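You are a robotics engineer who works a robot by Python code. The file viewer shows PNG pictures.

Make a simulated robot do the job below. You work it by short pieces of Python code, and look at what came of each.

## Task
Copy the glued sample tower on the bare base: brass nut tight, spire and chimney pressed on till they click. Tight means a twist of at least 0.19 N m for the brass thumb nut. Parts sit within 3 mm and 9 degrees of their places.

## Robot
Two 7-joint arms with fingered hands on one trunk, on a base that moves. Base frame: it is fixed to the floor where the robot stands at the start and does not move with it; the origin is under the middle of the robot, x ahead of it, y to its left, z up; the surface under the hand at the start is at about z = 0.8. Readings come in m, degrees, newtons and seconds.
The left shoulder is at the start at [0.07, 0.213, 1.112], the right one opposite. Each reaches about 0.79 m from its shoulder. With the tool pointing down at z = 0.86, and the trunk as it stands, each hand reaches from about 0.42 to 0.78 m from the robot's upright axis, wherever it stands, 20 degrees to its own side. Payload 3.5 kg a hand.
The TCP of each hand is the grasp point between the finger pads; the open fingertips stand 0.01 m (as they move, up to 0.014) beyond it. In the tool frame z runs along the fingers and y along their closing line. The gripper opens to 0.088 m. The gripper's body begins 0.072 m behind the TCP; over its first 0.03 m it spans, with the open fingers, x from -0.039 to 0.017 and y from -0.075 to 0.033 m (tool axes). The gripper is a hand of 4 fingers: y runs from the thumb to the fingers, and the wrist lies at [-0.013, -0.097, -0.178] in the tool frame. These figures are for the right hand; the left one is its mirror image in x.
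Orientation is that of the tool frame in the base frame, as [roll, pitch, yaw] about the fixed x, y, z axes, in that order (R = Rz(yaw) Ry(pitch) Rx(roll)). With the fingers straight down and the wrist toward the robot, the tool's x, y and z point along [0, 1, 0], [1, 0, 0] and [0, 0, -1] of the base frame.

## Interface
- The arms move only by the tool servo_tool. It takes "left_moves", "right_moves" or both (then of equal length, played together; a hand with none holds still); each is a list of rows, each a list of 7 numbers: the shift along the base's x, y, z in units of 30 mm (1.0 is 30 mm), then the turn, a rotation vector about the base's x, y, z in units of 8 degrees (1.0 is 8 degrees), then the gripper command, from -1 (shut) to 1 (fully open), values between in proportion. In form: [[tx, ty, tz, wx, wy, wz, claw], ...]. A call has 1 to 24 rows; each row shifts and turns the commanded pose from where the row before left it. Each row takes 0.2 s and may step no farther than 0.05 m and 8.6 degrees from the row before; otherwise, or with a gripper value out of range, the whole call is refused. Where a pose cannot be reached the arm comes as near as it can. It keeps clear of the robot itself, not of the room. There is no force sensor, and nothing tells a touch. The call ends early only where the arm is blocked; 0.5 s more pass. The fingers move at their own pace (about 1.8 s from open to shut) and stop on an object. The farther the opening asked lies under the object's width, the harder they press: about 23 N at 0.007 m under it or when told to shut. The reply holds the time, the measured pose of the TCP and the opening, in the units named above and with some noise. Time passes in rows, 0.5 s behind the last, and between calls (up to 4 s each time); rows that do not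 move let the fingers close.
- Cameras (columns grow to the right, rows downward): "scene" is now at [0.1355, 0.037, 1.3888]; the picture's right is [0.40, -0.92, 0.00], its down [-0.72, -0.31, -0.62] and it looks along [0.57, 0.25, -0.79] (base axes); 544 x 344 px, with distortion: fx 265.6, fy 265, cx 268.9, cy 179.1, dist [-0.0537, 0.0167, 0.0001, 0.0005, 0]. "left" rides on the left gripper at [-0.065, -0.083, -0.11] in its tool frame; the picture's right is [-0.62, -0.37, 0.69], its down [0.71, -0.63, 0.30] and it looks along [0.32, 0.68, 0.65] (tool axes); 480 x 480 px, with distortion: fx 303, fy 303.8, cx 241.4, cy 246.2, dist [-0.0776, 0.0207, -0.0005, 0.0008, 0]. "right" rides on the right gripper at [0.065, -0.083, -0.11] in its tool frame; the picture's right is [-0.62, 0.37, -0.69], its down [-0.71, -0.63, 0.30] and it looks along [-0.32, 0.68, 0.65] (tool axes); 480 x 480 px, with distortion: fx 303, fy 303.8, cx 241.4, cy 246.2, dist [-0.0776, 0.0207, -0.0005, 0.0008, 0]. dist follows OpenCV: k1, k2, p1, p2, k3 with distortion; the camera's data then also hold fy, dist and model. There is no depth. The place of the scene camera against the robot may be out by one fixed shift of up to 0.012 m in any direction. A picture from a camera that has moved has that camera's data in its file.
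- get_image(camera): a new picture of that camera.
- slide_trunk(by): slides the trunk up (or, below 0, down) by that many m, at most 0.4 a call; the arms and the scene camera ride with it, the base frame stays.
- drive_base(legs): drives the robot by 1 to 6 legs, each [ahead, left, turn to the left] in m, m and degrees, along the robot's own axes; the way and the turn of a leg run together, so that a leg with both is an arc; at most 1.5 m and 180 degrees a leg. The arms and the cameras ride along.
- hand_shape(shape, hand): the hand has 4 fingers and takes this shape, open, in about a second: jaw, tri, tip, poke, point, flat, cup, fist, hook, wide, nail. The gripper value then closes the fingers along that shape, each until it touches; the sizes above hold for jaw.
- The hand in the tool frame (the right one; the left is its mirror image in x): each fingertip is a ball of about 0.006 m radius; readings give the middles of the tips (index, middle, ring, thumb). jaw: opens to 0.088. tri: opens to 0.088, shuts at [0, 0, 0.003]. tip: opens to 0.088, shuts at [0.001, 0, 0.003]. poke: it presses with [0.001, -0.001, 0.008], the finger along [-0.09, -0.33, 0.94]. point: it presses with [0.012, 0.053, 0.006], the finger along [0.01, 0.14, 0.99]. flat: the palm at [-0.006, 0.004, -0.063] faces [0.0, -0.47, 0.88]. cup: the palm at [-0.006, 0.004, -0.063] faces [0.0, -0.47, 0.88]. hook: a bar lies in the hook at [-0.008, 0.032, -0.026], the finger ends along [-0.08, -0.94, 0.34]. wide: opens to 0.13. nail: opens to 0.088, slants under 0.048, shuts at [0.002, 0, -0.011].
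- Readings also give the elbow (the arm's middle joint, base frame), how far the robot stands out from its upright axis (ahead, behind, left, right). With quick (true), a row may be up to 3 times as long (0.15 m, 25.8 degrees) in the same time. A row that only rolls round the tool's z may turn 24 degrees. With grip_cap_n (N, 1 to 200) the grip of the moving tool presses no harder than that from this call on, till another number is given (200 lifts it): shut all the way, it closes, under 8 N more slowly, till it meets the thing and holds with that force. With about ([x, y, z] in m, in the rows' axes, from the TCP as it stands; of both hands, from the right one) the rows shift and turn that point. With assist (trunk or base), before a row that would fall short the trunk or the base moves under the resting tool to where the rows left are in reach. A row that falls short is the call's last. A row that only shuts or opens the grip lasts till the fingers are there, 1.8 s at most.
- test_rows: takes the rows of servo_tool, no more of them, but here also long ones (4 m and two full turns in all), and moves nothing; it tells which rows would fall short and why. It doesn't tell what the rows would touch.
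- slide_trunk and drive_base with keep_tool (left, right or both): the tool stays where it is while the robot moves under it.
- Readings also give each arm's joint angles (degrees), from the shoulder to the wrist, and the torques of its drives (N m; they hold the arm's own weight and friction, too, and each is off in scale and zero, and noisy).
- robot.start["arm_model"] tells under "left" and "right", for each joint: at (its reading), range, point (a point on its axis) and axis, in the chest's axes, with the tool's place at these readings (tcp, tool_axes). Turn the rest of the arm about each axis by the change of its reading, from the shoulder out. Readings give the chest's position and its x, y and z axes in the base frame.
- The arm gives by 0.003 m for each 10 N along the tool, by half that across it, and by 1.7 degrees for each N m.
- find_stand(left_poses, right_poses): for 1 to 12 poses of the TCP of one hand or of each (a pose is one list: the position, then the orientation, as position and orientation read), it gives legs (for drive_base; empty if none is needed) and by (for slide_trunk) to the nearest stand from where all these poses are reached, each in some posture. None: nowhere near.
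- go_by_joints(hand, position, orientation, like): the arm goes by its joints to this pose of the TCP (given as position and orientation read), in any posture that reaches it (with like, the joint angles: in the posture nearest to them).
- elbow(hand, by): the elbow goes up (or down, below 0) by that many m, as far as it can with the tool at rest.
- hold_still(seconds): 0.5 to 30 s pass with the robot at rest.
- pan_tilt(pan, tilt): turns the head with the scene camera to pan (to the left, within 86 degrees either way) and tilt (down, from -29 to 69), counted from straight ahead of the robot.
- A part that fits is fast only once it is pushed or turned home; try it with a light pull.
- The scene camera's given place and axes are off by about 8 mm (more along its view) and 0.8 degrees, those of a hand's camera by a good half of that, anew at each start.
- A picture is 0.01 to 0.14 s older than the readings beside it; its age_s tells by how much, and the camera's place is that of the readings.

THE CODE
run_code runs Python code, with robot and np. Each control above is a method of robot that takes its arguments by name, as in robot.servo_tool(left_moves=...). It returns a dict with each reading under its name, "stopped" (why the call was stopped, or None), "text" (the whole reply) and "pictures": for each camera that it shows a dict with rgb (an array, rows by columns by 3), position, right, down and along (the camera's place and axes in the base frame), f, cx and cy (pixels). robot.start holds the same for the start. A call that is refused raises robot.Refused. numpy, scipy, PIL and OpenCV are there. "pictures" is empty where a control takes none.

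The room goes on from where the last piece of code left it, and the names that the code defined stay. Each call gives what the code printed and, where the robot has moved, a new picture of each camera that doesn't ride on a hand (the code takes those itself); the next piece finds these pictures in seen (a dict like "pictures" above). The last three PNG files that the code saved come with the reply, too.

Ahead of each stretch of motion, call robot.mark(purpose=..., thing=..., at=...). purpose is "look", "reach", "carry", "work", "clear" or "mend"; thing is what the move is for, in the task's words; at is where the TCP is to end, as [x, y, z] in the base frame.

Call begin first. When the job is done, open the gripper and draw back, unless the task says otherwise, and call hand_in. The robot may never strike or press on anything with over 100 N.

Request:
begin()

```text
The code runs in /workdir/runs/start0.
clock: 0.0
left_position: [0.3923, 0.4035, 1.0531]
left_orientation: [-179.9, 0.1, 90.0]
left_grip_width: 0.0878
left_shape: jaw
left_fingertips: [[-0.0044, 0.0495, 0.0017], [0.0091, 0.0506, 0.0031], [0.0227, 0.0503, -0.0001], [-0.0007, -0.0502, 0.0011]]
left_joint angles: [167.0, -0.4, -57.1, 123.8, -42.7, -17.6, -29.0]
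left_joint torques: [9.31, -5.4, -1.06, -3.58, -0.28, 0.32, -0.01]
left_elbow: [0.1516, 0.2341, 1.3975]
right_position: [0.5624, -0.0175, 1.1276]
right_orientation: [-179.8, 0.0, 90.0]
right_grip_width: 0.0876
right_shape: jaw
right_fingertips: [[0.0052, 0.0498, 0.002], [-0.0087, 0.0499, 0.003], [-0.0221, 0.0505, 0.0005], [0.0002, -0.0498, 0.0008]]
right_joint angles: [150.6, -2.5, 44.1, 80.4, 46.4, -30.3, -4.8]
right_joint torques: [14.91, 3.31, 1.06, -5.39, -0.1, 0.27, 0.09]
right_elbow: [0.2338, -0.1785, 1.3574]
trunk travel left (down, up): [-0.675, 0.165]
robot x, y, heading: [0.002, -0.0027, -0.1]
stands out: [0.626, 0.265, 0.464, 0.275]
chest position: [0.0026, 0.0014, 1.1123]
chest axes: [[1.0, 0.0, -0.0025], [0.0, 1.0, -0.0011], [0.0025, 0.0011, 1.0]]
head pan, tilt: [23.4, 51.7]
at 0 s; pictures: scene
```

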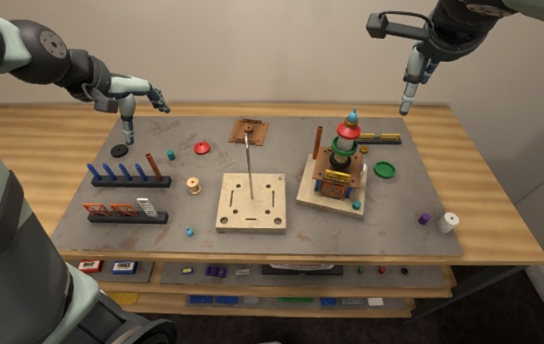

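```python
import numpy as np, cv2
from PIL import Image
st=robot.start
print(st.keys())
print(st['pictures'].keys())
p=st['pictures']['scene']
print({k:v for k,v in p.items() if k!='rgb'})
def save(rgb,name,scale=1,crop=None):
    im=Image.fromarray(rgb.astype(np.uint8))
    if crop: im=im.crop(crop)
    im=im.resize((int(im.width*scale),int(im.height*scale)),Image.BICUBIC)
    im.save(name)
save(p['rgb'],'s0.png',3)
print(st['arm_model'])
for c in ['left','right']:
    r=robot.get_image(camera=c)
    print(r['pictures'].keys())
    q=r['pictures'][c]
    print({k:v for k,v in q.items() if k!='rgb'})
    save(q['rgb'],c+'0.png',2)
```

```text
dict_keys(['stopped', 'text', 'clock', 'left_position', 'left_orientation', 'left_grip_width', 'left_shape', 'left_fingertips', 'left_joint angles', 'left_joint torques', 'left_elbow', 'right_position', 'right_orientation', 'right_grip_width', 'right_shape', 'right_fingertips', 'right_joint angles', 'right_joint torques', 'right_elbow', 'trunk travel left (down, up)', 'robot x, y, heading', 'stands out', 'chest position', 'chest axes', 'head pan, tilt', 'pictures', 'arm_model'])
dict_keys(['scene', 'right', 'left'])
{'position': array([0.1355, 0.037 , 1.3888]), 'right': array([ 0.3973, -0.9177,  0.    ]), 'down': array([-0.7217, -0.3125, -0.6176]), 'along': array([ 0.5668,  0.2454, -0.7865]), 'f': 265.6, 'cx': 268.9, 'cy': 179.1, 'fy': 265.0, 'dist': array([-0.0537,  0.0167,  0.0001,  0.0005,  0.    ]), 'model': 'radial', 'age_s': 0.123}
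{'left': {'at': [167.02, -0.38, -57.07, 123.83, -42.67, -17.65, -28.99], 'range': [[-66.0, 170.0], [-23.0, 147.0], [-147.0, 147.0], [2.0, 144.0], [-84.0, 84.0], [-115.0, 115.0], [-172.0, 172.0]], 'point': [[0.0672, 0.1442, 0.0005], [0.0672, 0.2117, 0.0006], [0.0868, 0.211, 0.0869], [0.1481, 0.2337, 0.285], [0.2324, 0.4025, 0.1652], [0.2893, 0.4131, 0.122], [0.3226, 0.4132, 0.0782]], 'axis': [[0.0, -1.0, -0.0011], [-0.975, -0.0002, 0.2221], [-0.2221, 0.0077, -0.975], [-0.8176, 0.5434, 0.1905], [0.4803, 0.4609, 0.7462], [0.3858, -0.8751, 0.2922], [-0.605, -0.0009, 0.7962]], 'slides': [False, False, False, False, False, False, False], 'tcp': [0.3869, 0.4007, -0.0555], 'tool_axes': [[0.0001, 1.0, 0.0012], [1.0, -0.0001, 0.004], [0.004, 0.0012, -1.0]]}, 'right': {'at': [150.6, -2.52, 44.08, 80.4, 46.4, -30.32, -4.81], 'range': [[-66.0, 170.0], [-23.0, 147.0], [-147.0, 147.0], [2.0, 144.0], [-84.0, 84.0], [-115.0, 115.0], [-172.0, 172.0]], 'point': [[0.0672, -0.1466, 0.0002], [0.0672, -0.2141, 0.0001], [0.1104, -0.2103, 0.0773], [0.229, -0.1813, 0.2464], [0.3917, -0.0299, 0.2229], [0.4584, -0.0329, 0.1952], [0.4917, -0.0329, 0.1514]], 'axis': [[0.0, -1.0, -0.0011], [0.8724, 0.0005, -0.4888], [0.4883, 0.043, 0.8716], [-0.6223, 0.7174, 0.3132], [-0.3794, 0.0736, -0.9223], [-0.0667, -0.9964, -0.0521], [0.605, 0.0011, -0.7962]], 'slides': [False, False, False, False, False, False, False], 'tcp': [0.556, -0.0201, 0.0178], 'tool_axes': [[-0.0001, 1.0, 0.0013], [1.0, 0.0001, 0.004], [0.004, 0.0013, -1.0]]}}
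dict_keys(['left'])
{'position': array([0.3108, 0.337 , 1.1633]), 'right': array([-0.3684, -0.6221, -0.6909]), 'down': array([-0.63  ,  0.7136, -0.3065]), 'along': array([ 0.6836,  0.3223, -0.6548]), 'f': 303.0, 'cx': 241.4, 'cy': 246.2, 'fy': 303.8, 'dist': array([-0.0776,  0.0207, -0.0005,  0.0008,  0.    ]), 'model': 'radial', 'age_s': 0.097}
dict_keys(['right'])
{'position': array([0.4774, 0.0491, 1.236 ]), 'right': array([ 0.3691, -0.6194,  0.6929]), 'down': array([-0.6303, -0.7147, -0.3032]), 'along': array([ 0.683 , -0.3249, -0.6542]), 'f': 303.0, 'cx': 241.4, 'cy': 246.2, 'fy': 303.8, 'dist': array([-0.0776,  0.0207, -0.0005,  0.0008,  0.    ]), 'model': 'radial', 'age_s': 0.096}
at 0 s; pictures: s0.png, left0.png, right0.png
```

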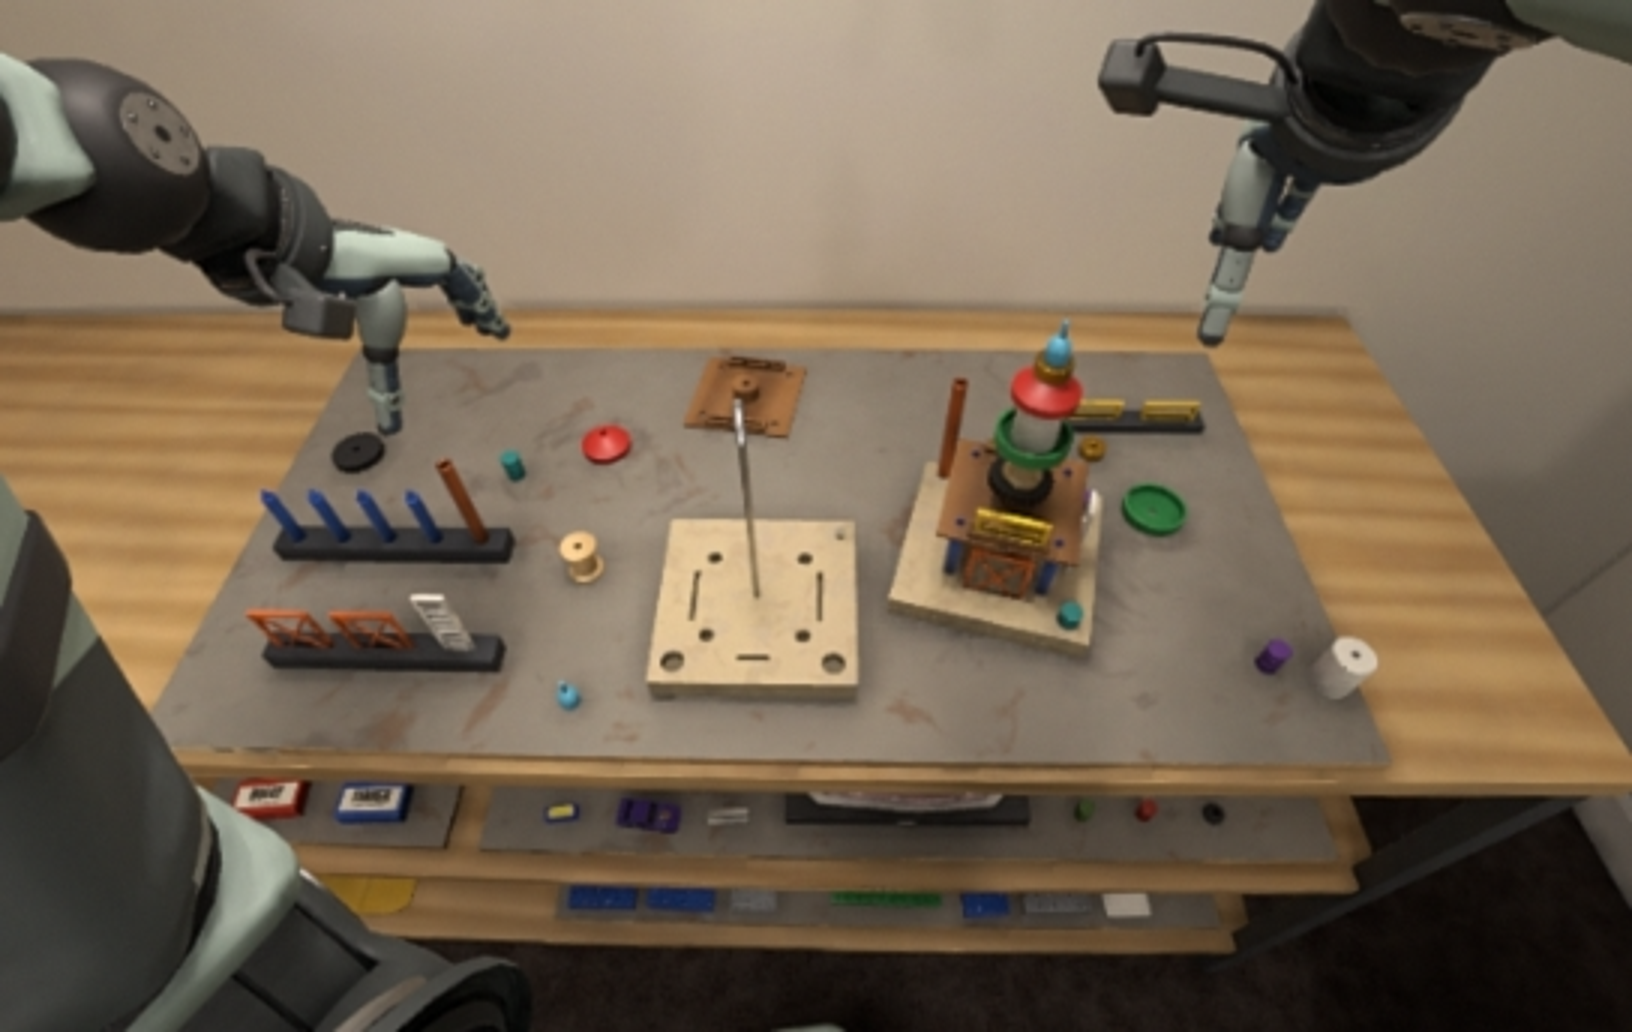

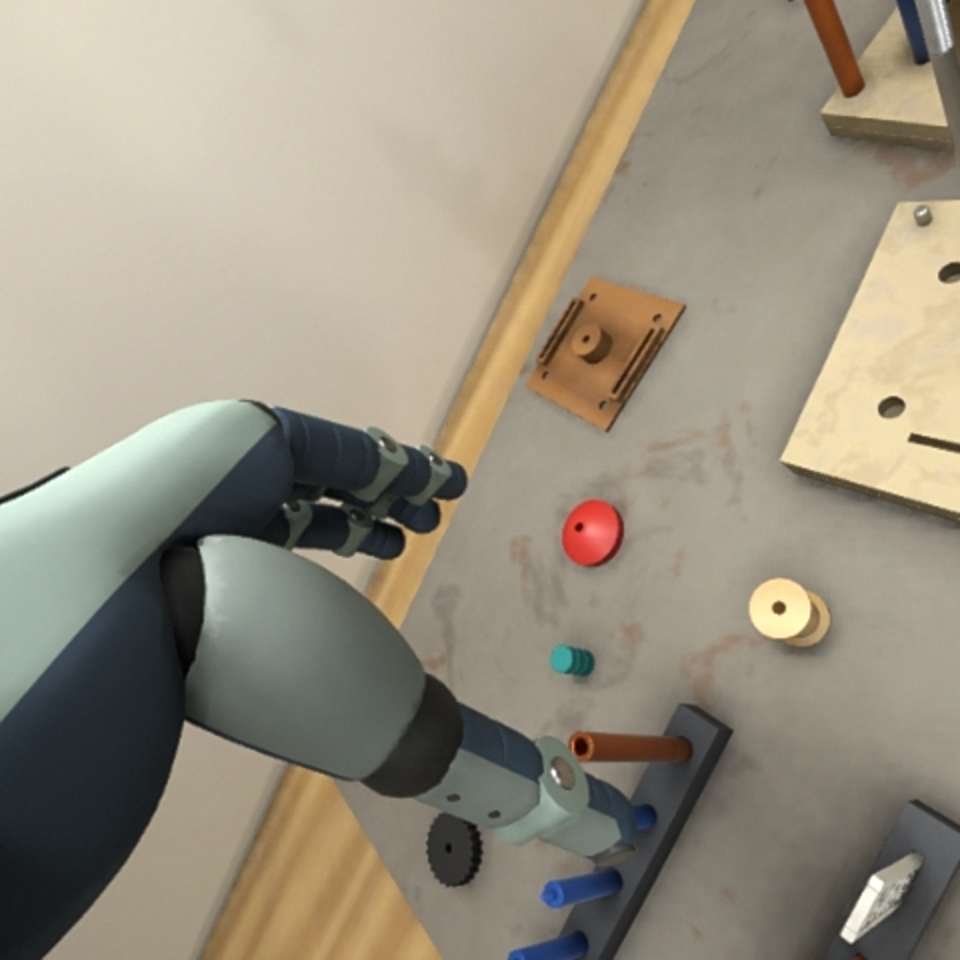

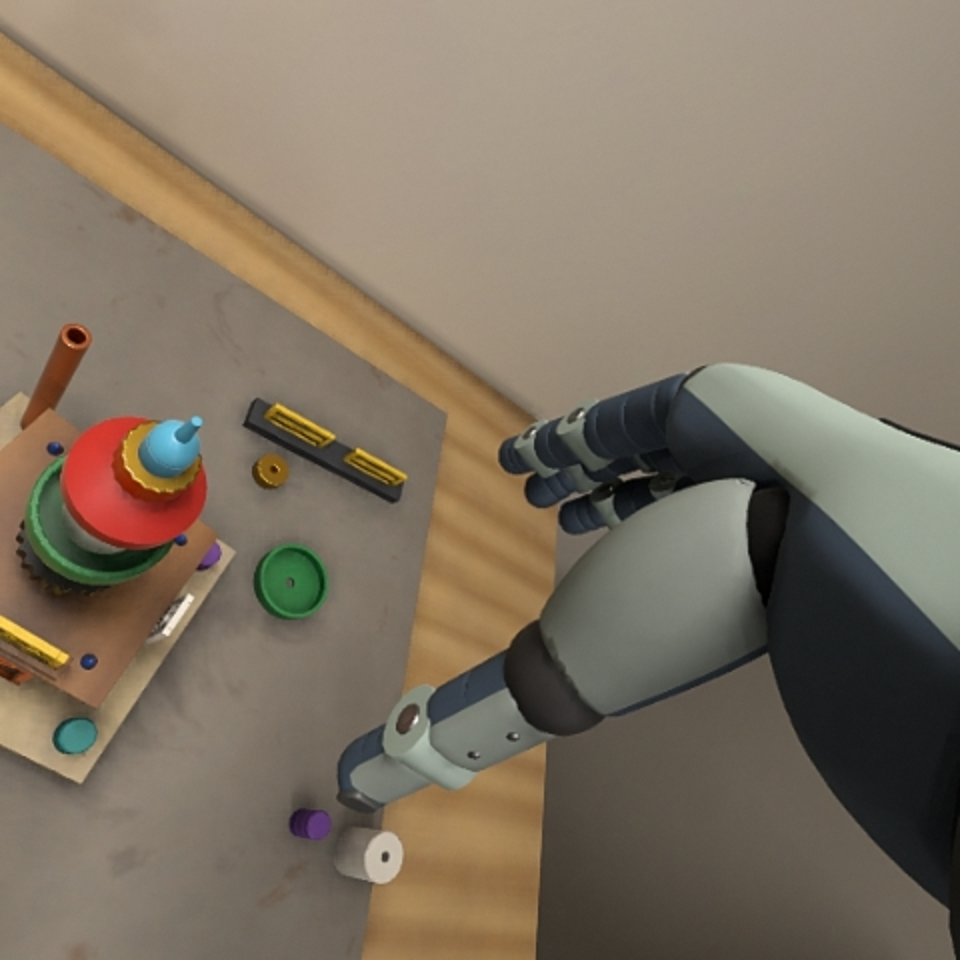

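```python
import pickle, time
from scipy.spatial.transform import Rotation as Rot
def grab(cam,n=4):
    ims=[];ps=[];Rs=[];rr=[]
    for i in range(n):
        r=robot.get_image(camera=cam); q=r['pictures'][cam]
        ims.append(q['rgb'].astype(np.float32)); ps.append(q['position']); Rs.append(np.array([q['right'],q['down'],q['along']]).T); rr.append(r)
    d=dict(cam=cam,rgb=np.mean(ims,0),p=np.mean(ps,0),R=Rot.from_matrix(np.array(Rs)).mean().as_matrix(),f=q['f'],fy=q['fy'],cx=q['cx'],cy=q['cy'],dist=q['dist'],ps=np.array(ps),Rs=np.array(Rs))
    d['read']=[{k:v for k,v in r.items() if k!='pictures'} for r in rr]
    return d
def KK(d): return np.array([[d['f'],0,d['cx']],[0,d['fy'],d['cy']],[0,0,1.]])
def ray(d,uv):
    x=cv2.undistortPointsIter(np.array(uv,float).reshape(-1,1,2),KK(d),d['dist'],None,None,(3,50,1e-9)).reshape(-1,2)
    v=np.c_[x,np.ones(len(x))]@d['R'].T
    return v/np.linalg.norm(v,axis=1,keepdims=True)
def onz(d,uv,z):
    v=ray(d,uv); t=(z-d['p'][2])/v[:,2]
    return d['p']+v*t[:,None]
def proj(d,P):
    X=(np.array(P,float).reshape(-1,3)-d['p'])@d['R']
    x=X[:,0]/X[:,2];y=X[:,1]/X[:,2];r2=x*x+y*y;k1,k2,p1,p2,k3=d['dist']
    s=1+k1*r2+k2*r2*r2+k3*r2**3
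    xd=x*s+2*p1*x*y+p2*(r2+2*x*x); yd=y*s+p1*(r2+2*y*y)+2*p2*x*y
    return np.c_[d['f']*xd+d['cx'],d['fy']*yd+d['cy']]
S0=grab('scene',8);L0=grab('left',8);R0=grab('right',8)
print(S0['read'][0])
print(L0['ps'],L0['Rs'][:3])
save(S0['rgb'],'a.png',8,(285,95,415,225))
save(S0['rgb'],'b.png',8,(205,110,295,240))
save(S0['rgb'],'c.png',8,(75,130,220,245))
```

```text
{'stopped': None, 'text': 'taken', 'taken': ''}
[[0.3108 0.337  1.1633]
 [0.3108 0.337  1.1633]
 [0.3108 0.337  1.1633]
 [0.3108 0.337  1.1633]
 [0.3108 0.337  1.1633]
 [0.3108 0.337  1.1633]
 [0.3108 0.337  1.1633]
 [0.3108 0.337  1.1633]] [[[-0.3684 -0.63    0.6836]
  [-0.6221  0.7136  0.3223]
  [-0.6909 -0.3065 -0.6548]]

 [[-0.3684 -0.63    0.6836]
  [-0.6221  0.7136  0.3223]
  [-0.6909 -0.3065 -0.6548]]

 [[-0.3684 -0.63    0.6836]
  [-0.6221  0.7136  0.3223]
  [-0.6909 -0.3065 -0.6548]]]
at 0 s; pictures: a.png, b.png, c.png
```

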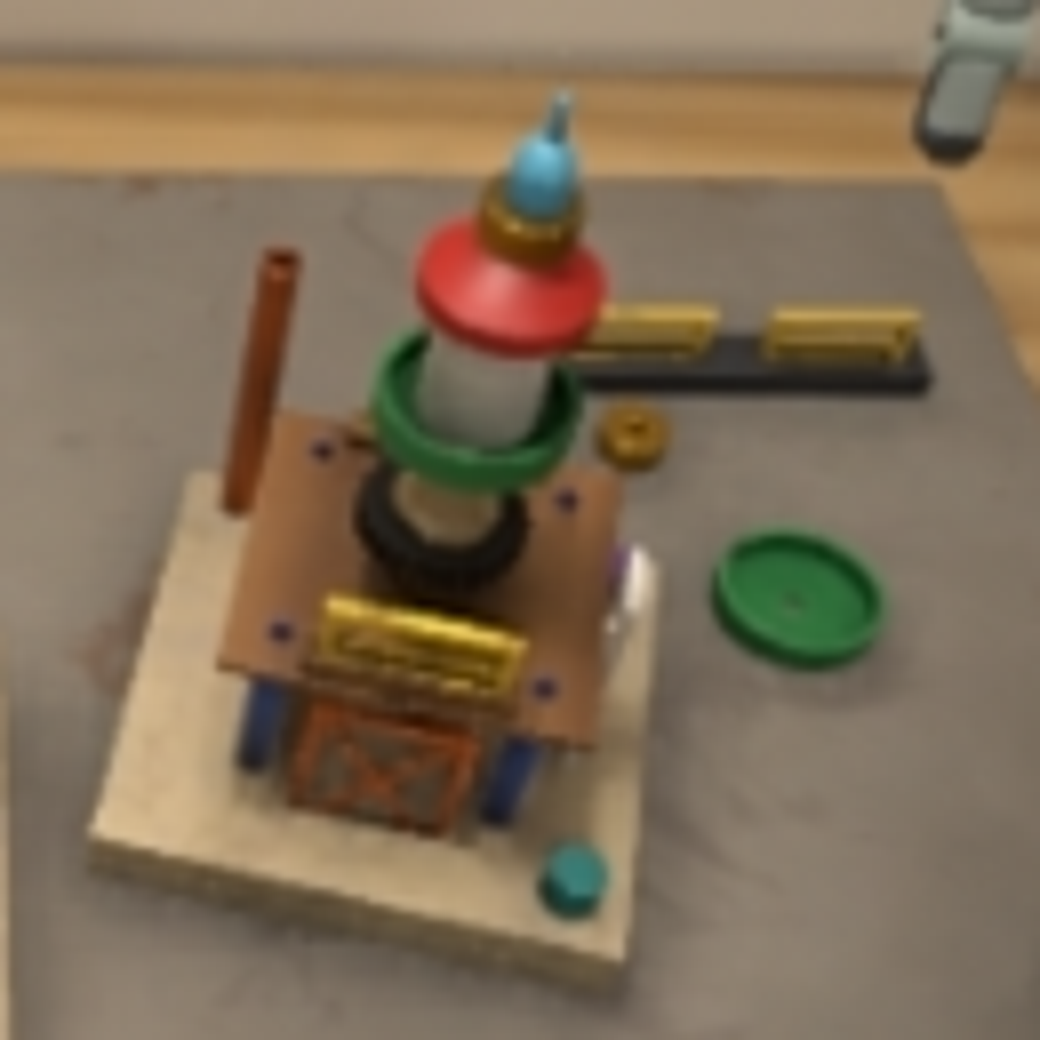

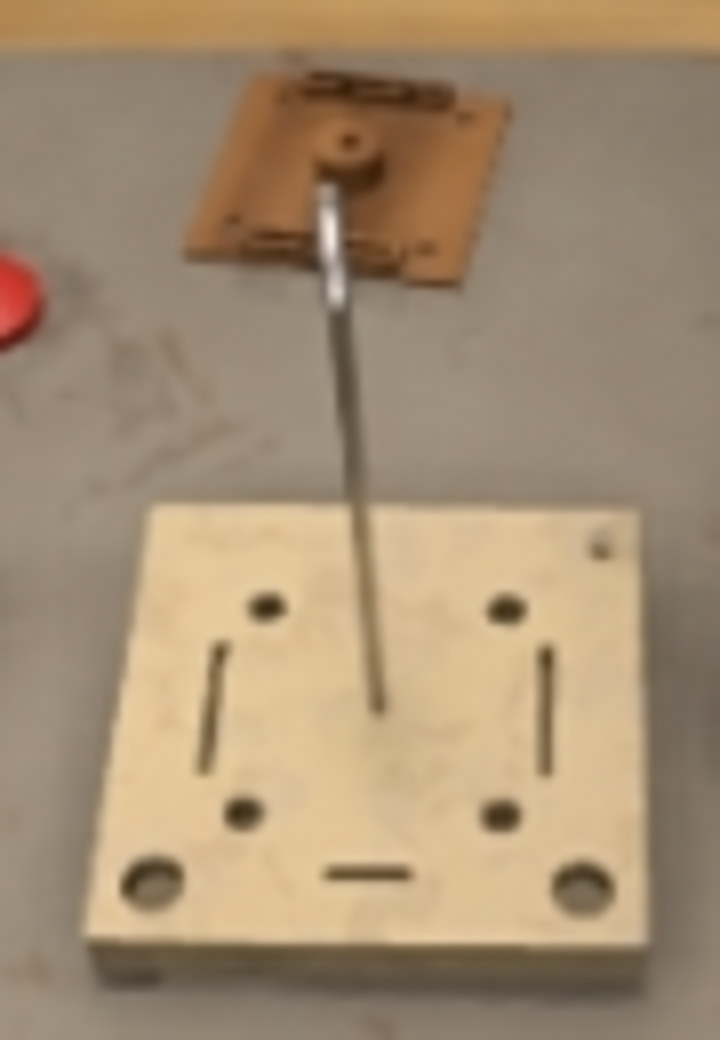

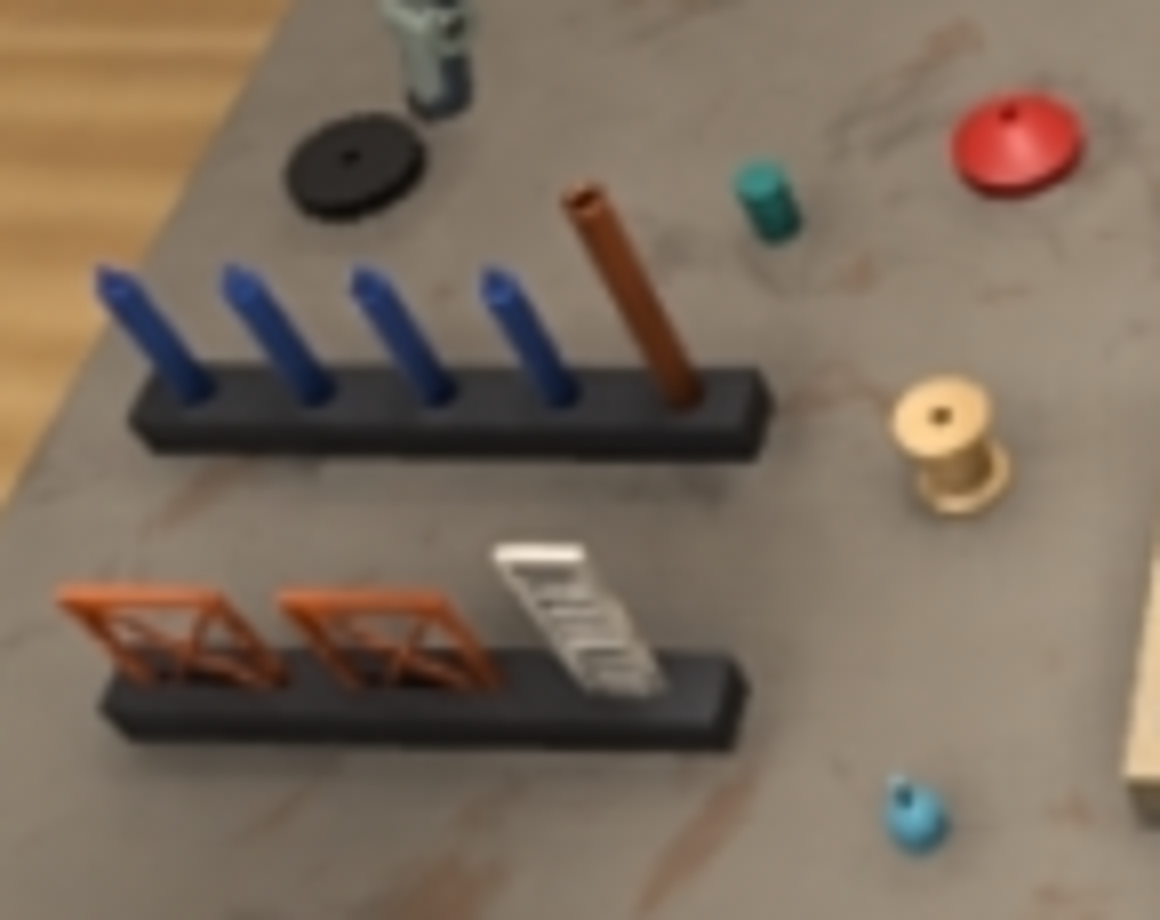

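```python
np.set_printoptions(precision=4,suppress=True,linewidth=160)
def tri(obs):
    A=np.zeros((3,3));b=np.zeros(3)
    for d,uv in obs:
        v=ray(d,uv)[0];M=np.eye(3)-np.outer(v,v);A+=M;b+=M@d['p']
    X=np.linalg.solve(A,b)
    return X,[np.round(proj(d,X)[0]-np.array(uv),1) for d,uv in obs]
def c8(x,y,o,s=8): return ((x+.5)/s-.5+o[0],(y+.5)/s-.5+o[1])
ob=(205,110);oa=(285,95);oc=(75,130)
h=lambda x,y:((x+.5)/2-.5,(y+.5)/2-.5)
print('base FL corner',tri([(S0,c8(150,505,ob)),(L0,h(782,461))]))
print('base FR corner',tri([(S0,c8(638,512,ob)),(L0,h(898,202))]))
print('hole FL',tri([(S0,c8(267,607,ob)),(L0,h(891,407))]))
print('spool top',tri([(S0,c8(941,414,oc)),(L0,h(779,608))]))
print('chim top',tri([(S0,c8(585,200,oc)),(L0,h(582,746))]))
print('gear top',tri([(S0,c8(350,157,oc)),(L0,h(448,848))]))
print('cone top',tri([(S0,c8(1008,115,oc)),(L0,h(579,526))]))
print('hub top',tri([(S0,c8(349,141,ob)),(L0,h(586,339))]))
print('deck NL',tri([(S0,c8(184,255,ob)),(L0,h(607,430))]))
print('dish',tri([(S0,c8(795,599,oa)),(R0,h(290,583))]))
print('nut',tri([(S0,c8(635,430,oa)),(R0,h(273,468))]))
print('s chim',tri([(S0,c8(282,261,oa)),(R0,h(75,336))]))
print('s spire',tri([(S0,c8(563,97,oa)),(R0,h(196,421))]))
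print('s corner',tri([(S0,c8(624,963,oa)),(R0,h(80,783))]))
print('white',tri([(S0,(451.5,218)),(R0,h(385,856))]))
save(R0['rgb'],'a.png',5,(0,150,220,410))
save(L0['rgb'],'b.png',7,(250,125,360,230))
save(L0['rgb'],'c.png',4,(200,230,480,480))
```

```text
base FL corner (array([0.4912, 0.3265, 0.8443]), [array([-1.4,  2.3]), array([-4. , -5.3])])
base FR corner (array([0.5586, 0.1778, 0.8379]), [array([-0.8,  2.1]), array([-4. , -3.5])])
hole FL (array([0.4706, 0.2721, 0.843 ]), [array([-1.4,  2.2]), array([-4.1, -5.3])])
spool top (array([0.4257, 0.378 , 0.8606]), [array([-2. ,  1.9]), array([-2.9, -6.6])])
chim top (array([0.398 , 0.4544, 0.9562]), [array([-2.4,  1.2]), array([-0.7, -7.9])])
gear top (array([0.4167, 0.5851, 0.9086]), [array([-1.4, -0.2]), array([ 1.7, -2.8])])
cone top (array([0.5703, 0.4495, 0.8316]), [array([-0.9,  2.1]), array([-3.2, -3.6])])
hub top (array([0.7018, 0.3548, 0.8241]), [array([-0.2,  2. ]), array([-3.2, -2.1])])
deck NL (array([0.6314, 0.3937, 0.8091]), [array([-0.5,  2. ]), array([-3.1, -2.7])])
dish (array([ 0.6788, -0.0577,  0.8445]), [array([-3.2, -0. ]), array([5. , 2.8])])
nut (array([0.728, 0.008, 0.855]), [array([-2.7, -0.5]), array([4.1, 3.4])])
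s chim (array([0.6207, 0.1197, 0.9789]), [array([-0.8, -0.6]), array([1.6, 2.7])])
s spire (array([0.5633, 0.0551, 1.0947]), [array([-1.6, -0.5]), array([4.2, 4.7])])
s corner (array([ 0.5104, -0.0322,  0.8512]), [array([-3. , -0.5]), array([5.9, 3.1])])
white (array([ 0.5726, -0.2218,  0.8598]), [array([-4.5,  0.9]), array([6.7, 1.4])])
at 0 s; pictures: a.png, b.png, c.png
```

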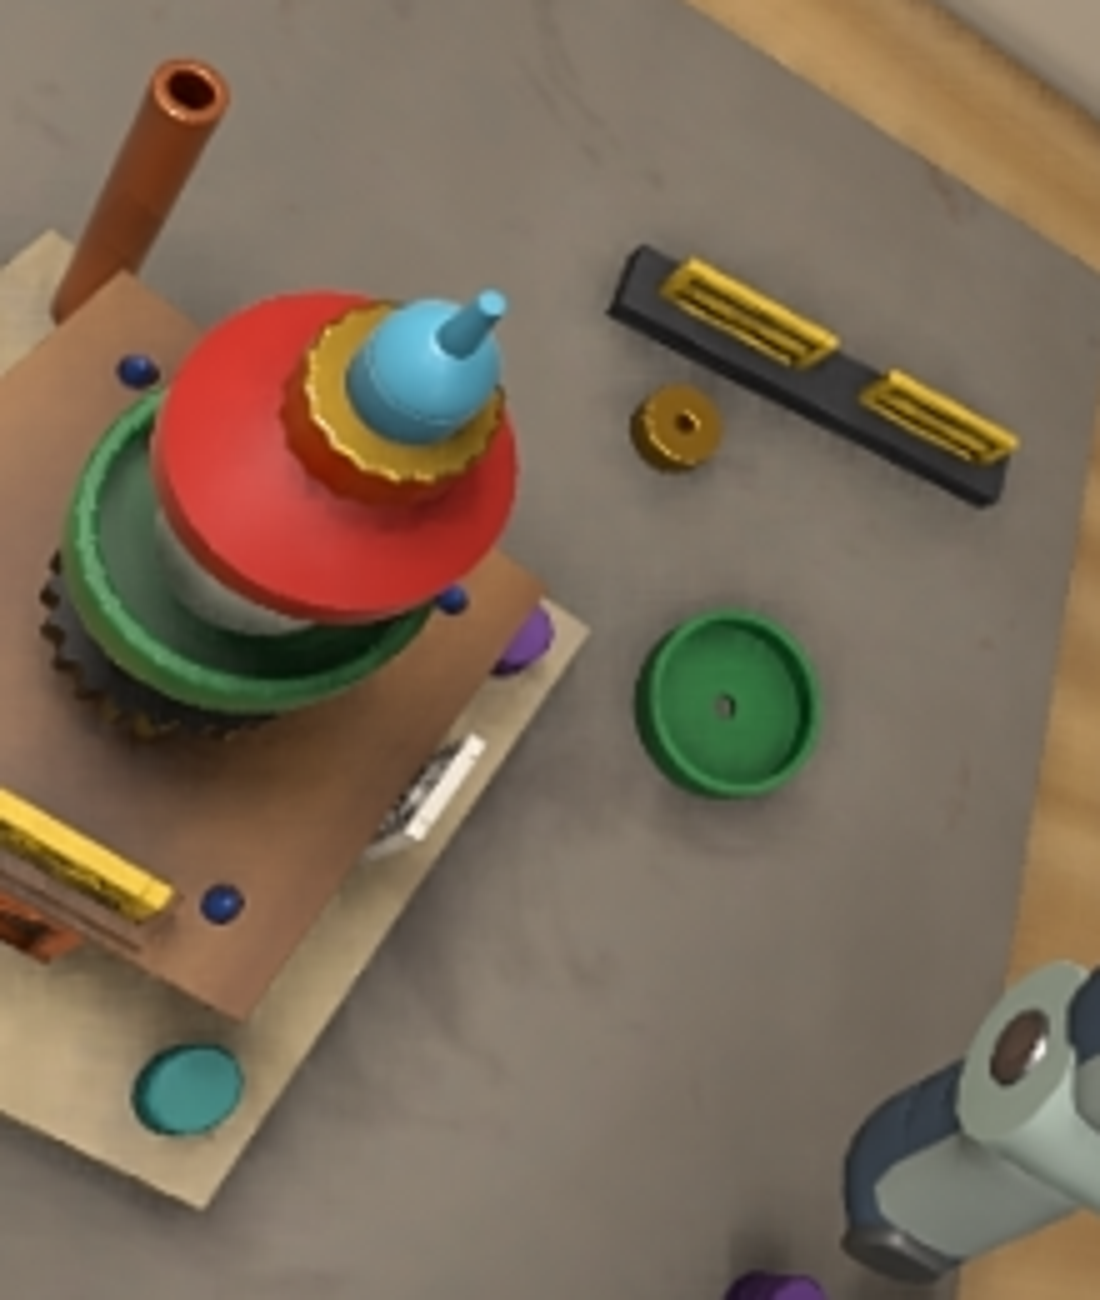

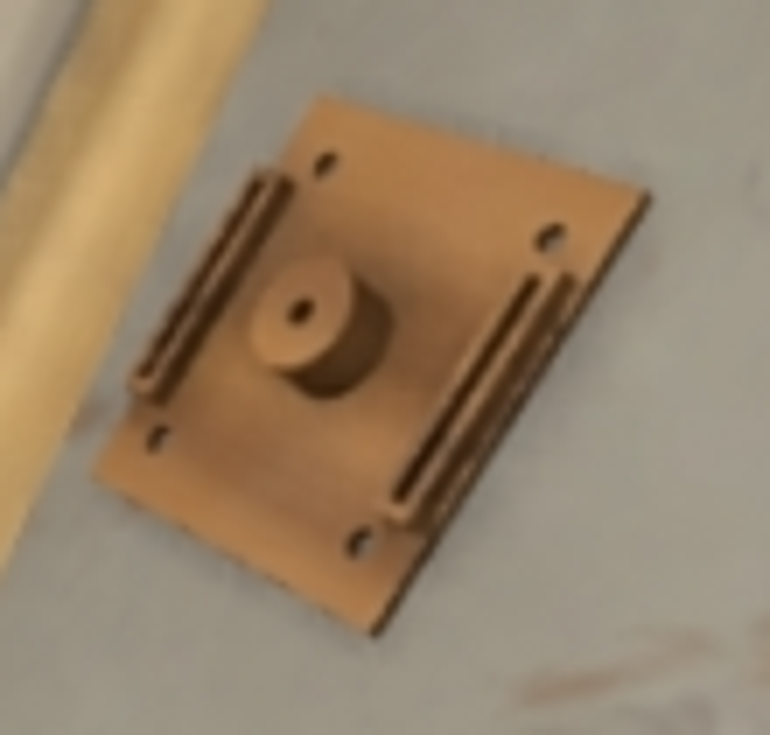

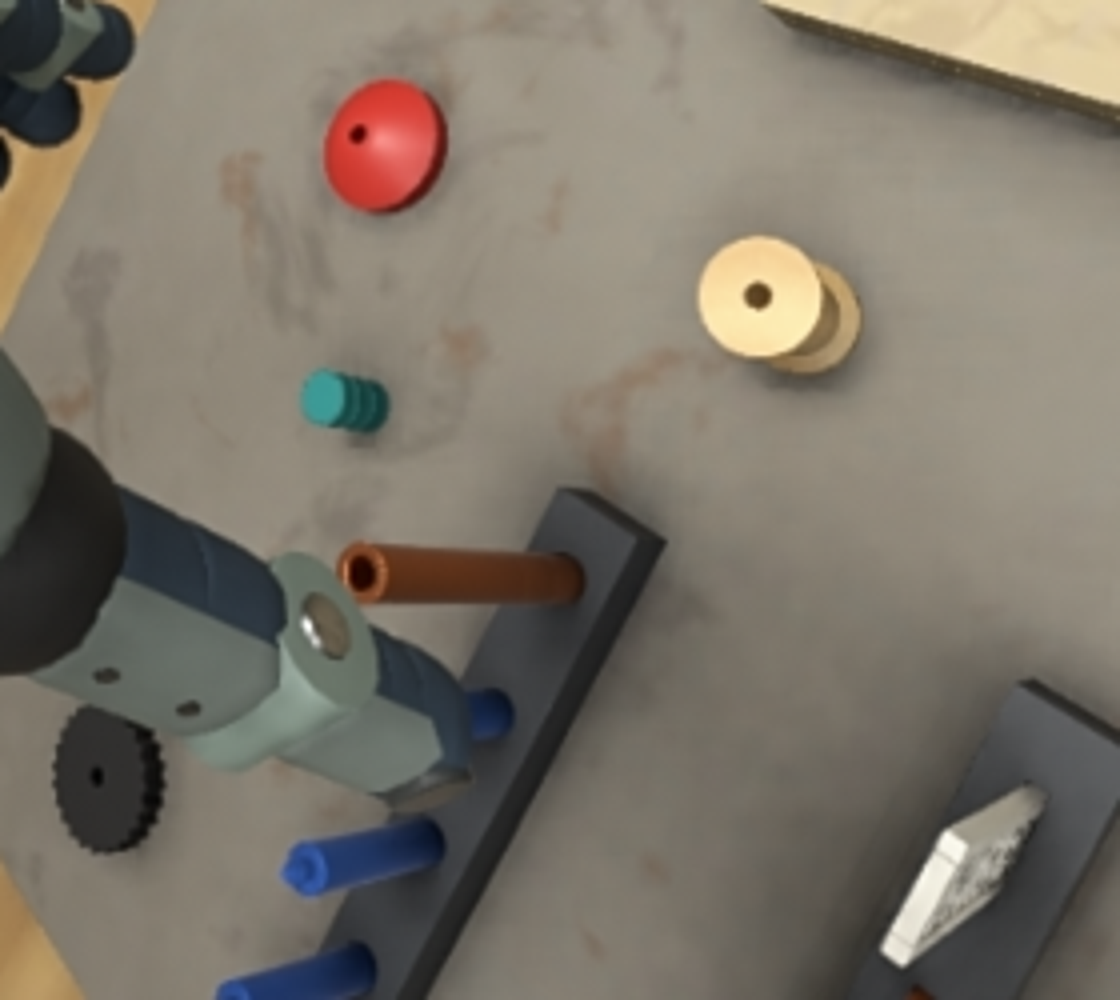

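```python
t3=lambda x,y:((x+.5)/3-.5,(y+.5)/3-.5)
pts={'matNR':(t3(1390,765),.8),'matFR':(t3(1207,353),.8),'matFL':(t3(358,350),.8),'tableN1':(t3(200,763),.8),'tableN2':(t3(1600,783),.8),'tableF':(t3(700,312),.8),
'bFL':(c8(150,505,ob),.825),'bFR':(c8(638,512,ob),.825),'bNR':(c8(648,943,ob),.825),'bNL':(c8(84,938,ob),.825),'rod':(c8(378,712,ob),.825),
'hFL':(c8(267,607,ob),.825),'hFR':(c8(506,609,ob),.825),'hNR':(c8(500,815,ob),.825),'hNL':(c8(243,813,ob),.825),'barL':(c8(152,883,ob),.825),'barR':(c8(583,888,ob),.825),'pin':(c8(600,548,ob),.825),
'p1':(c8(190,385,oc),.82),'p2':(c8(313,385,oc),.82),'p3':(c8(435,387,oc),.82),'p4':(c8(557,388,oc),.82),'chim':(c8(682,393,oc),.82),
'tr1':(c8(210,680,oc),.82),'tr2':(c8(422,683,oc),.82),'lad':(c8(625,688,oc),.82),'spire':(c8(918,828,oc),.805),'spool':(c8(962,472,oc),.803),'teal':(c8(777,220,oc),.8),'cone':(c8(1016,147,oc),.805),'gear':(c8(350,157,oc),.81),
'deck':(c8(349,141,ob),.82),'dish':(c8(795,599,oa),.803),'nut':(c8(635,430,oa),.812),'rail2':(c8(835,355,oa),.815),'rail1':(c8(640,352,oa),.815),'white':((451.5,218),.845),'purple':(t3(1279,649),.828),
'sNL':(c8(90,830,oa),.825),'sNR':(c8(624,963,oa),.825),'sFL':(c8(190,478,oa),.825),'sFR':(c8(660,560,oa),.825)}
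W={k:onz(S0,uv,z)[0] for k,(uv,z) in pts.items()}
e=W['tableN1']-W['tableN2'];ang=np.degrees(np.arctan2(e[1],e[0]))-90;print(ang)
Rt=Rot.from_euler('z',ang,degrees=True).as_matrix()
for k,v in W.items(): print(k,v,Rt.T@v)
```

```text
22.48235240893088
matNR [ 0.5333 -0.2887  0.8   ] [ 0.3824 -0.4707  0.8   ]
matFR [ 0.9995 -0.0985  0.8   ] [ 0.8859 -0.4732  0.8   ]
matFL [0.6089 0.8213 0.8   ] [0.8767 0.5261 0.8   ]
tableN1 [0.1622 0.5709 0.8   ] [0.3682 0.4655 0.8   ]
tableN2 [ 0.5821 -0.4437  0.8   ] [ 0.3682 -0.6326  0.8   ]
tableF [0.8302 0.4808 0.8   ] [0.9509 0.1268 0.8   ]
bFL [0.5126 0.3372 0.825 ] [0.6025 0.1156 0.825 ]
bFR [0.5764 0.1818 0.825 ] [ 0.6021 -0.0524  0.825 ]
bNR [0.4238 0.1189 0.825 ] [ 0.437  -0.0522  0.825 ]
bNL [0.3586 0.2728 0.825 ] [0.4357 0.115  0.825 ]
rod [0.4664 0.2278 0.825 ] [0.518  0.0321 0.825 ]
hFL [0.4895 0.2797 0.825 ] [0.5593 0.0713 0.825 ]
hFR [0.5203 0.2067 0.825 ] [ 0.5598 -0.0079  0.825 ]
hNR [0.4468 0.1767 0.825 ] [ 0.4804 -0.0076  0.825 ]
hNL [0.4159 0.2498 0.825 ] [0.4798 0.0717 0.825 ]
barL [0.383  0.2634 0.825 ] [0.4547 0.097  0.825 ]
barR [0.4333 0.1435 0.825 ] [ 0.4552 -0.0331  0.825 ]
pin [0.5566 0.1878 0.825 ] [ 0.5861 -0.0393  0.825 ]
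p1 [0.3607 0.6538 0.82  ] [0.5833 0.4661 0.82  ]
p2 [0.3783 0.6131 0.82  ] [0.584  0.4218 0.82  ]
p3 [0.395  0.5724 0.82  ] [0.5838 0.3778 0.82  ]
p4 [0.4118 0.5323 0.82  ] [0.5841 0.3344 0.82  ]
chim [0.4275 0.4906 0.82  ] [0.5826 0.2898 0.82  ]
tr1 [0.2735 0.5569 0.82  ] [0.4657 0.41   0.82  ]
tr2 [0.3003 0.4937 0.82  ] [0.4662 0.3414 0.82  ]
lad [0.3249 0.4335 0.82  ] [0.466  0.2763 0.82  ]
spire [0.3266 0.33   0.805 ] [0.4279 0.1801 0.805 ]
spool [0.4467 0.3929 0.803 ] [0.563  0.1923 0.803 ]
teal [0.5207 0.526  0.8   ] [0.6823 0.2869 0.8   ]
cone [0.5862 0.4592 0.805 ] [0.7172 0.2001 0.805 ]
gear [0.4756 0.6929 0.81  ] [0.7044 0.4584 0.81  ]
deck [0.7148 0.3607 0.82  ] [0.7984 0.0599 0.82  ]
dish [ 0.7238 -0.0736  0.803 ] [ 0.6407 -0.3448  0.803 ]
nut [ 0.7771 -0.0023  0.812 ] [ 0.7171 -0.2993  0.812 ]
rail2 [ 0.848  -0.0675  0.815 ] [ 0.7577 -0.3867  0.815 ]
rail1 [0.818  0.0043 0.815 ] [ 0.7575 -0.3089  0.815 ]
white [ 0.5918 -0.2393  0.845 ] [ 0.4553 -0.4475  0.845 ]
purple [ 0.587  -0.1883  0.828 ] [ 0.4704 -0.3985  0.828 ]
sNL [0.5117 0.1249 0.825 ] [ 0.5206 -0.0802  0.825 ]
sNR [ 0.5303 -0.0427  0.825 ] [ 0.4737 -0.2422  0.825 ]
sFL [0.6721 0.144  0.825 ] [ 0.6761 -0.1239  0.825 ]
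sFR [ 0.7009 -0.0221  0.825 ] [ 0.6392 -0.2884  0.825 ]
at 0 s; pictures: none, as the robot has not moved
```

```python
from scipy.optimize import least_squares
AM=st['arm_model']
def rv(v): return Rot.from_rotvec(v).as_matrix()
def rz(a): return Rot.from_euler('z',a,degrees=True).as_matrix()
def rx(a): return Rot.from_euler('x',a,degrees=True).as_matrix()
def ry(a): return Rot.from_euler('y',a,degrees=True).as_matrix()
def axang(a,t):
    K=np.array([[0,-a[2],a[1]],[a[2],0,-a[0]],[-a[1],a[0],0]]);return np.eye(3)+np.sin(t)*K+(1-np.cos(t))*K@K
for hnd in AM:
    m=AM[hnd];m['A']=np.array(m['axis']);m['A']/=np.linalg.norm(m['A'],axis=1,keepdims=True);m['P']=np.array(m['point']);m['lo']=np.array(m['range'])[:,0];m['hi']=np.array(m['range'])[:,1]
    m['R0']=Rot.from_matrix(np.array(m['tool_axes']).T).as_matrix()
def fk(hnd,q,full=False):
    m=AM[hnd];R=np.eye(3);t=np.zeros(3);P=[];A=[]
    for i in range(7):
        P.append(R@m['P'][i]+t);A.append(R@m['A'][i])
        Ri=axang(m['A'][i],np.radians(q[i]-m['at'][i]));ti=m['P'][i]-Ri@m['P'][i]
        t=R@ti+t;R=R@Ri
    p=R@np.array(m['tcp'])+t;Rr=R@m['R0']
    return (p,Rr,np.array(P),np.array(A)) if full else (p,Rr)
def ik(hnd,p,R,q0,it=60,center=0.0):
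    m=AM[hnd];q=np.array(q0,float);mid=(m['lo']+m['hi'])/2;hw=(m['hi']-m['lo'])/2
    for k in range(it):
        pp,RR,P,A=fk(hnd,q,True)
        e=np.r_[p-pp,0.3*Rot.from_matrix(R@RR.T).as_rotvec()]
        J=np.r_[np.cross(A,pp-P).T,0.3*A.T]
        free=np.ones(7,bool)
        for _ in range(3):
            Jf=J*free;Ji=Jf.T@np.linalg.inv(Jf@Jf.T+1e-4*np.eye(6));dq=Ji@e
            if center and k<it-10:
                u=(q-mid)/hw;dq+=(np.eye(7)-Ji@Jf)@(-center*u**7*free)
            qn=q+np.degrees(dq);bad=((qn>m['hi'])&(q>=m['hi']-1e-6))|((qn<m['lo'])&(q<=m['lo']+1e-6))
            if not (bad&free).any():break
            free&=~bad
        s=max(1,np.abs(dq).max()/0.4);q=np.clip(q+np.degrees(dq/s),m['lo'],m['hi'])
        if not center and np.linalg.norm(e)<1e-4:break
    pp,RR=fk(hnd,q);err=np.linalg.norm(np.r_[p-pp,0.3*Rot.from_matrix(R@RR.T).as_rotvec()])
    return q,err,np.minimum(q-m['lo'],m['hi']-q).min()
RD=np.array([[0,1,0],[1,0,0],[0,0,-1.]]).T
def ori(hnd,yaw,tilt=0,pitch=0):
    # yaw: direction of tool y (deg); tilt>0: index side up; pitch>0: fingers point ahead
    s=1 if hnd=='right' else -1
    return rz(yaw)@ry(-pitch)@rx(s*tilt)@RD
print(ori('right',0,30),ori('left',0,30))
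for hnd in ['left','right']:
  q0=AM[hnd]['at']
  for cz in [1.112,1.2]:
   for tilt in [0,35]:
    for P in [(0.52,0.03,0.88),(0.52,0.03,1.08)]:
        out=[]
        for yaw in range(-135,136,15):
            q,e,mg=ik(hnd,np.array(P)-[0,0,cz],ori(hnd,yaw,tilt),q0,40,0.3)
            out.append('%3d'%mg if e<0.002 else '  -')
        print(hnd,cz,tilt,P,' '.join(out))
print(list(range(-135,136,15)))
```

```text
[[ 0.     1.     0.   ]
 [ 0.866  0.     0.5  ]
 [ 0.5    0.    -0.866]] [[ 0.     1.     0.   ]
 [ 0.866  0.    -0.5  ]
 [-0.5    0.    -0.866]]
left 1.112 0 (0.52, 0.03, 0.88)  22  22  22  22  23  25  26  27  26  23  19  12   5   0   -   -   -   -   -
left 1.112 0 (0.52, 0.03, 1.08)  15  27  29  26  22  17  13  14  18  21  22  13   4   -   -   -   -   -   -
left 1.112 35 (0.52, 0.03, 0.88)   -   -   -  26  31  31  30  29  28  29  27  27  19   9   1   -   -   -   -
left 1.112 35 (0.52, 0.03, 1.08)   -   -   -  12  29  32  32  22  15  10  16  23  20  15   7   -   -   -   -
left 1.2 0 (0.52, 0.03, 0.88)  20  20  21  22  23  24  25  26  25  23  18  11   5   0   -   -   -   -   -
left 1.2 0 (0.52, 0.03, 1.08)  26  27  25  23  23  24  23  24  26  27  21  14   6   0   -   -   -   -   -
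left 1.2 35 (0.52, 0.03, 0.88)   -   -   -   -  29  30  29  29  28  29  28  26  19   8   0   -   -   -   -
left 1.2 35 (0.52, 0.03, 1.08)   -   -   -  21  33  33  31  28  26  22  24  24  23  14   4   -   -   -   -
right 1.112 0 (0.52, 0.03, 0.88)   -   -   -   -   -   -   -   3  11  18  24  28  31  32  32  29  26  21  16
right 1.112 0 (0.52, 0.03, 1.08)   -   -   -   -   -   -   -   2  11  20  27  32  32  33  34  31  28  23  14
right 1.112 35 (0.52, 0.03, 0.88)   -   -   -   -   -   1  11  23  33  35  41  45  42  36  28  13   -   -   -
right 1.112 35 (0.52, 0.03, 1.08)   -   -   -   -   -   7  17  23  31  38  40  41  44  38  29   6   -   -   -
right 1.2 0 (0.52, 0.03, 0.88)   -   -   -   -   -   -   -   3  11  18  23  26  29  29  29  27  23  18  13
right 1.2 0 (0.52, 0.03, 1.08)   -   -   -   -   -   -   -   3  12  20  27  32  35  35  34  32  28  23  19
right 1.2 35 (0.52, 0.03, 0.88)   -   -   -   -   -   1  12  24  32  37  41  41  38  32  23   -   -   -   -
right 1.2 35 (0.52, 0.03, 1.08)   -   -   -   -   -   4  15  26  31  33  39  48  45  39  31  19   -   -   -
[-135, -120, -105, -90, -75, -60, -45, -30, -15, 0, 15, 30, 45, 60, 75, 90, 105, 120, 135]
at 0 s; pictures: none, as the robot has not moved
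```

```python
def zat(d,uv,xy):
    v=ray(d,uv)[0];t=((np.array(xy)-d['p'][:2])@v[:2])/(v[:2]@v[:2]);return d['p']+t*v
sc=np.mean([W[k] for k in ['sNL','sNR','sFL','sFR']],0)
print(sc,'spire',zat(S0,c8(563,97,oa),sc[:2]),zat(R0,h(196,421),sc[:2]))
print('rod top',zat(S0,c8(327,187,ob),W['rod'][:2]),'thread',zat(S0,c8(337,305,ob),W['rod'][:2]))
print('post',zat(S0,c8(497,288,oc),W['p4'][:2]),zat(S0,c8(490,272,oc),W['p4'][:2]),'chim',zat(S0,c8(585,200,oc),W['chim'][:2]))
print('truss',zat(S0,c8(362,600,oc),W['tr2'][:2]),'lad',zat(S0,c8(540,552,oc),W['lad'][:2]))
T={k:Rt.T@v for k,v in W.items()}
def scan(hnd,P,stand,tilt,yaws=range(-120,121,15)):
    x,y,hd,cz=stand;out=[];q0=AM[hnd]['at']
    for yaw in yaws:
        q,e,mg=ik(hnd,rz(-hd)@(np.array(P)-[x,y,cz]),rz(-hd)@ori(hnd,yaw,tilt),q0,30,0.3)
        out.append('%3d'%mg if e<0.002 else '  -')
    return ' '.join(out)
print(' '*22,' '.join('%3d'%a for a in range(-120,121,15)))
for stand in [(0.04,0.0,0,1.08)]:
  for hnd,k,z,tilt in [('left','p1',.875,0),('left','chim',.92,0),('left','tr1',.865,0),('left','lad',.87,0),('left','spire',.81,0),('left','teal',.82,0),('left','gear',.807,35),('left','cone',.807,35),('left','spool',.83,35),('left','deck',.815,35),('right','deck',.83,0),('left','barL',.84,0),('left','pin',.93,0),('left','rod',.88,0),('left','rod',1.07,35),('right','barR',.84,0),('right','rail1',.83,0),('right','rail2',.83,0),('right','nut',.81,0),('right','dish',.81,35),('right','white',.83,35),('right','purple',.82,0),('right','rod',1.07,35),('right','rod',1.03,0),('right','tr2',.865,0)]:
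    print('%5s %6s %.2f %2d  '%(hnd,k,z,tilt),scan(hnd,(T[k][0],T[k][1],z),stand,tilt))
```

```text
[0.6037 0.0511 0.825 ] spire [0.6037 0.0536 1.0667] [0.6026 0.0622 1.0306]
rod top [0.4659 0.2285 1.0478] thread [0.4658 0.2287 1.0083]
post [0.4115 0.5325 0.8729] [0.4121 0.5322 0.8803] chim [0.4281 0.4902 0.9161]
truss [0.3018 0.4931 0.866 ] lad [0.3263 0.4328 0.8941]
                       -120 -105 -90 -75 -60 -45 -30 -15   0  15  30  45  60  75  90 105 120
 left     p1 0.88  0     -   -   -  24  33  31  33  37  41  35  30  26  23  21  21  21  23
 left   chim 0.92  0    18  30  29  29  30  32  28  23  20  19  20  20  19  16  13   9   7
 left    tr1 0.86  0    26  27  28  28  27  27  28  29  24  19  17  17  19  19  19  19  19
 left    lad 0.87  0    28  29  29  29  29  23  17  11   8   6   7  10  14  20  21  20  19
 left  spire 0.81  0    27  29  27  21  15  10   5   2   1   2   4   9  14  16  16  16  16
 left   teal 0.82  0     -   -   -   9  26  36  34  29  25  21  19  16  13  10   9   9   -
 left   gear 0.81 35     -   -   -   -   -   -   -   -   -   9  39  51  44  37  31  26  24
 left   cone 0.81 35     -   -   -   -   -   -   -  24  37  31  27  23  20  15   9   0   -
 left  spool 0.83 35     -   -  15  29  30  31  33  35  36  28  22  20  22  19  14   9   4
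 left   deck 0.81 35     -   -   -   -   -   -   -   -   -  18  13   7   0   -   -   -   -
right   deck 0.83  0     -   -   -   -   -   -   -   -   -   -   -   -   -   -   -   -   -
 left   barL 0.84  0    23  24  25  24  18  13   9   8   9  12  16  13  10   8   6   4   4
 left    pin 0.93  0    17  17  15  15  17  18  18  17  14   8   1   -   -   -   -   -   -
 left    rod 0.88  0    21  21  21  21  23  24  25  25  22  18  12   7   1   -   -   -   -
 left    rod 1.07 35     -   6  19  28  29  22  13   6   0   -  18  16  12   9   0   -   -
right   barR 0.84  0     -   -   -   0   1   5   9  14  17  15  14  16  20  25  31  38  36
right  rail1 0.83  0     -   -   -   -   -  22  31  37  39  31   -   -   -   -   -   -   -
right  rail2 0.83  0     -   -   -   -   -  18  23  27  20   -   -   -   -   -   -   -   -
right    nut 0.81  0     -   -   -  14  20  30  36  42  47  49  47  30   -   -   -   -   -
right   dish 0.81 35    18  22  27  36  45  46  52  58  64  49  14   -   -   -   -   -   -
right  white 0.83 35    23  17  13  12  16  23  31  36  35  37  38  36  24  14   7   5   7
right purple 0.82  0    27  27  28  27  23  20  19  15  14  17  14  21  23  30  36  41  39
right    rod 1.07 35     -   -   -   -   9  15  19  26  30  35  37  39  43  36  25   3   -
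right    rod 1.03  0     -   -   -   -   -   -   5  14  21  27  29  30  31  32  34  32  28
right    tr2 0.86  0     -   -   -   -   -   -   -   -   -   -   -   -   -   -   -   -   -
at 0 s; pictures: none, as the robot has not moved
```

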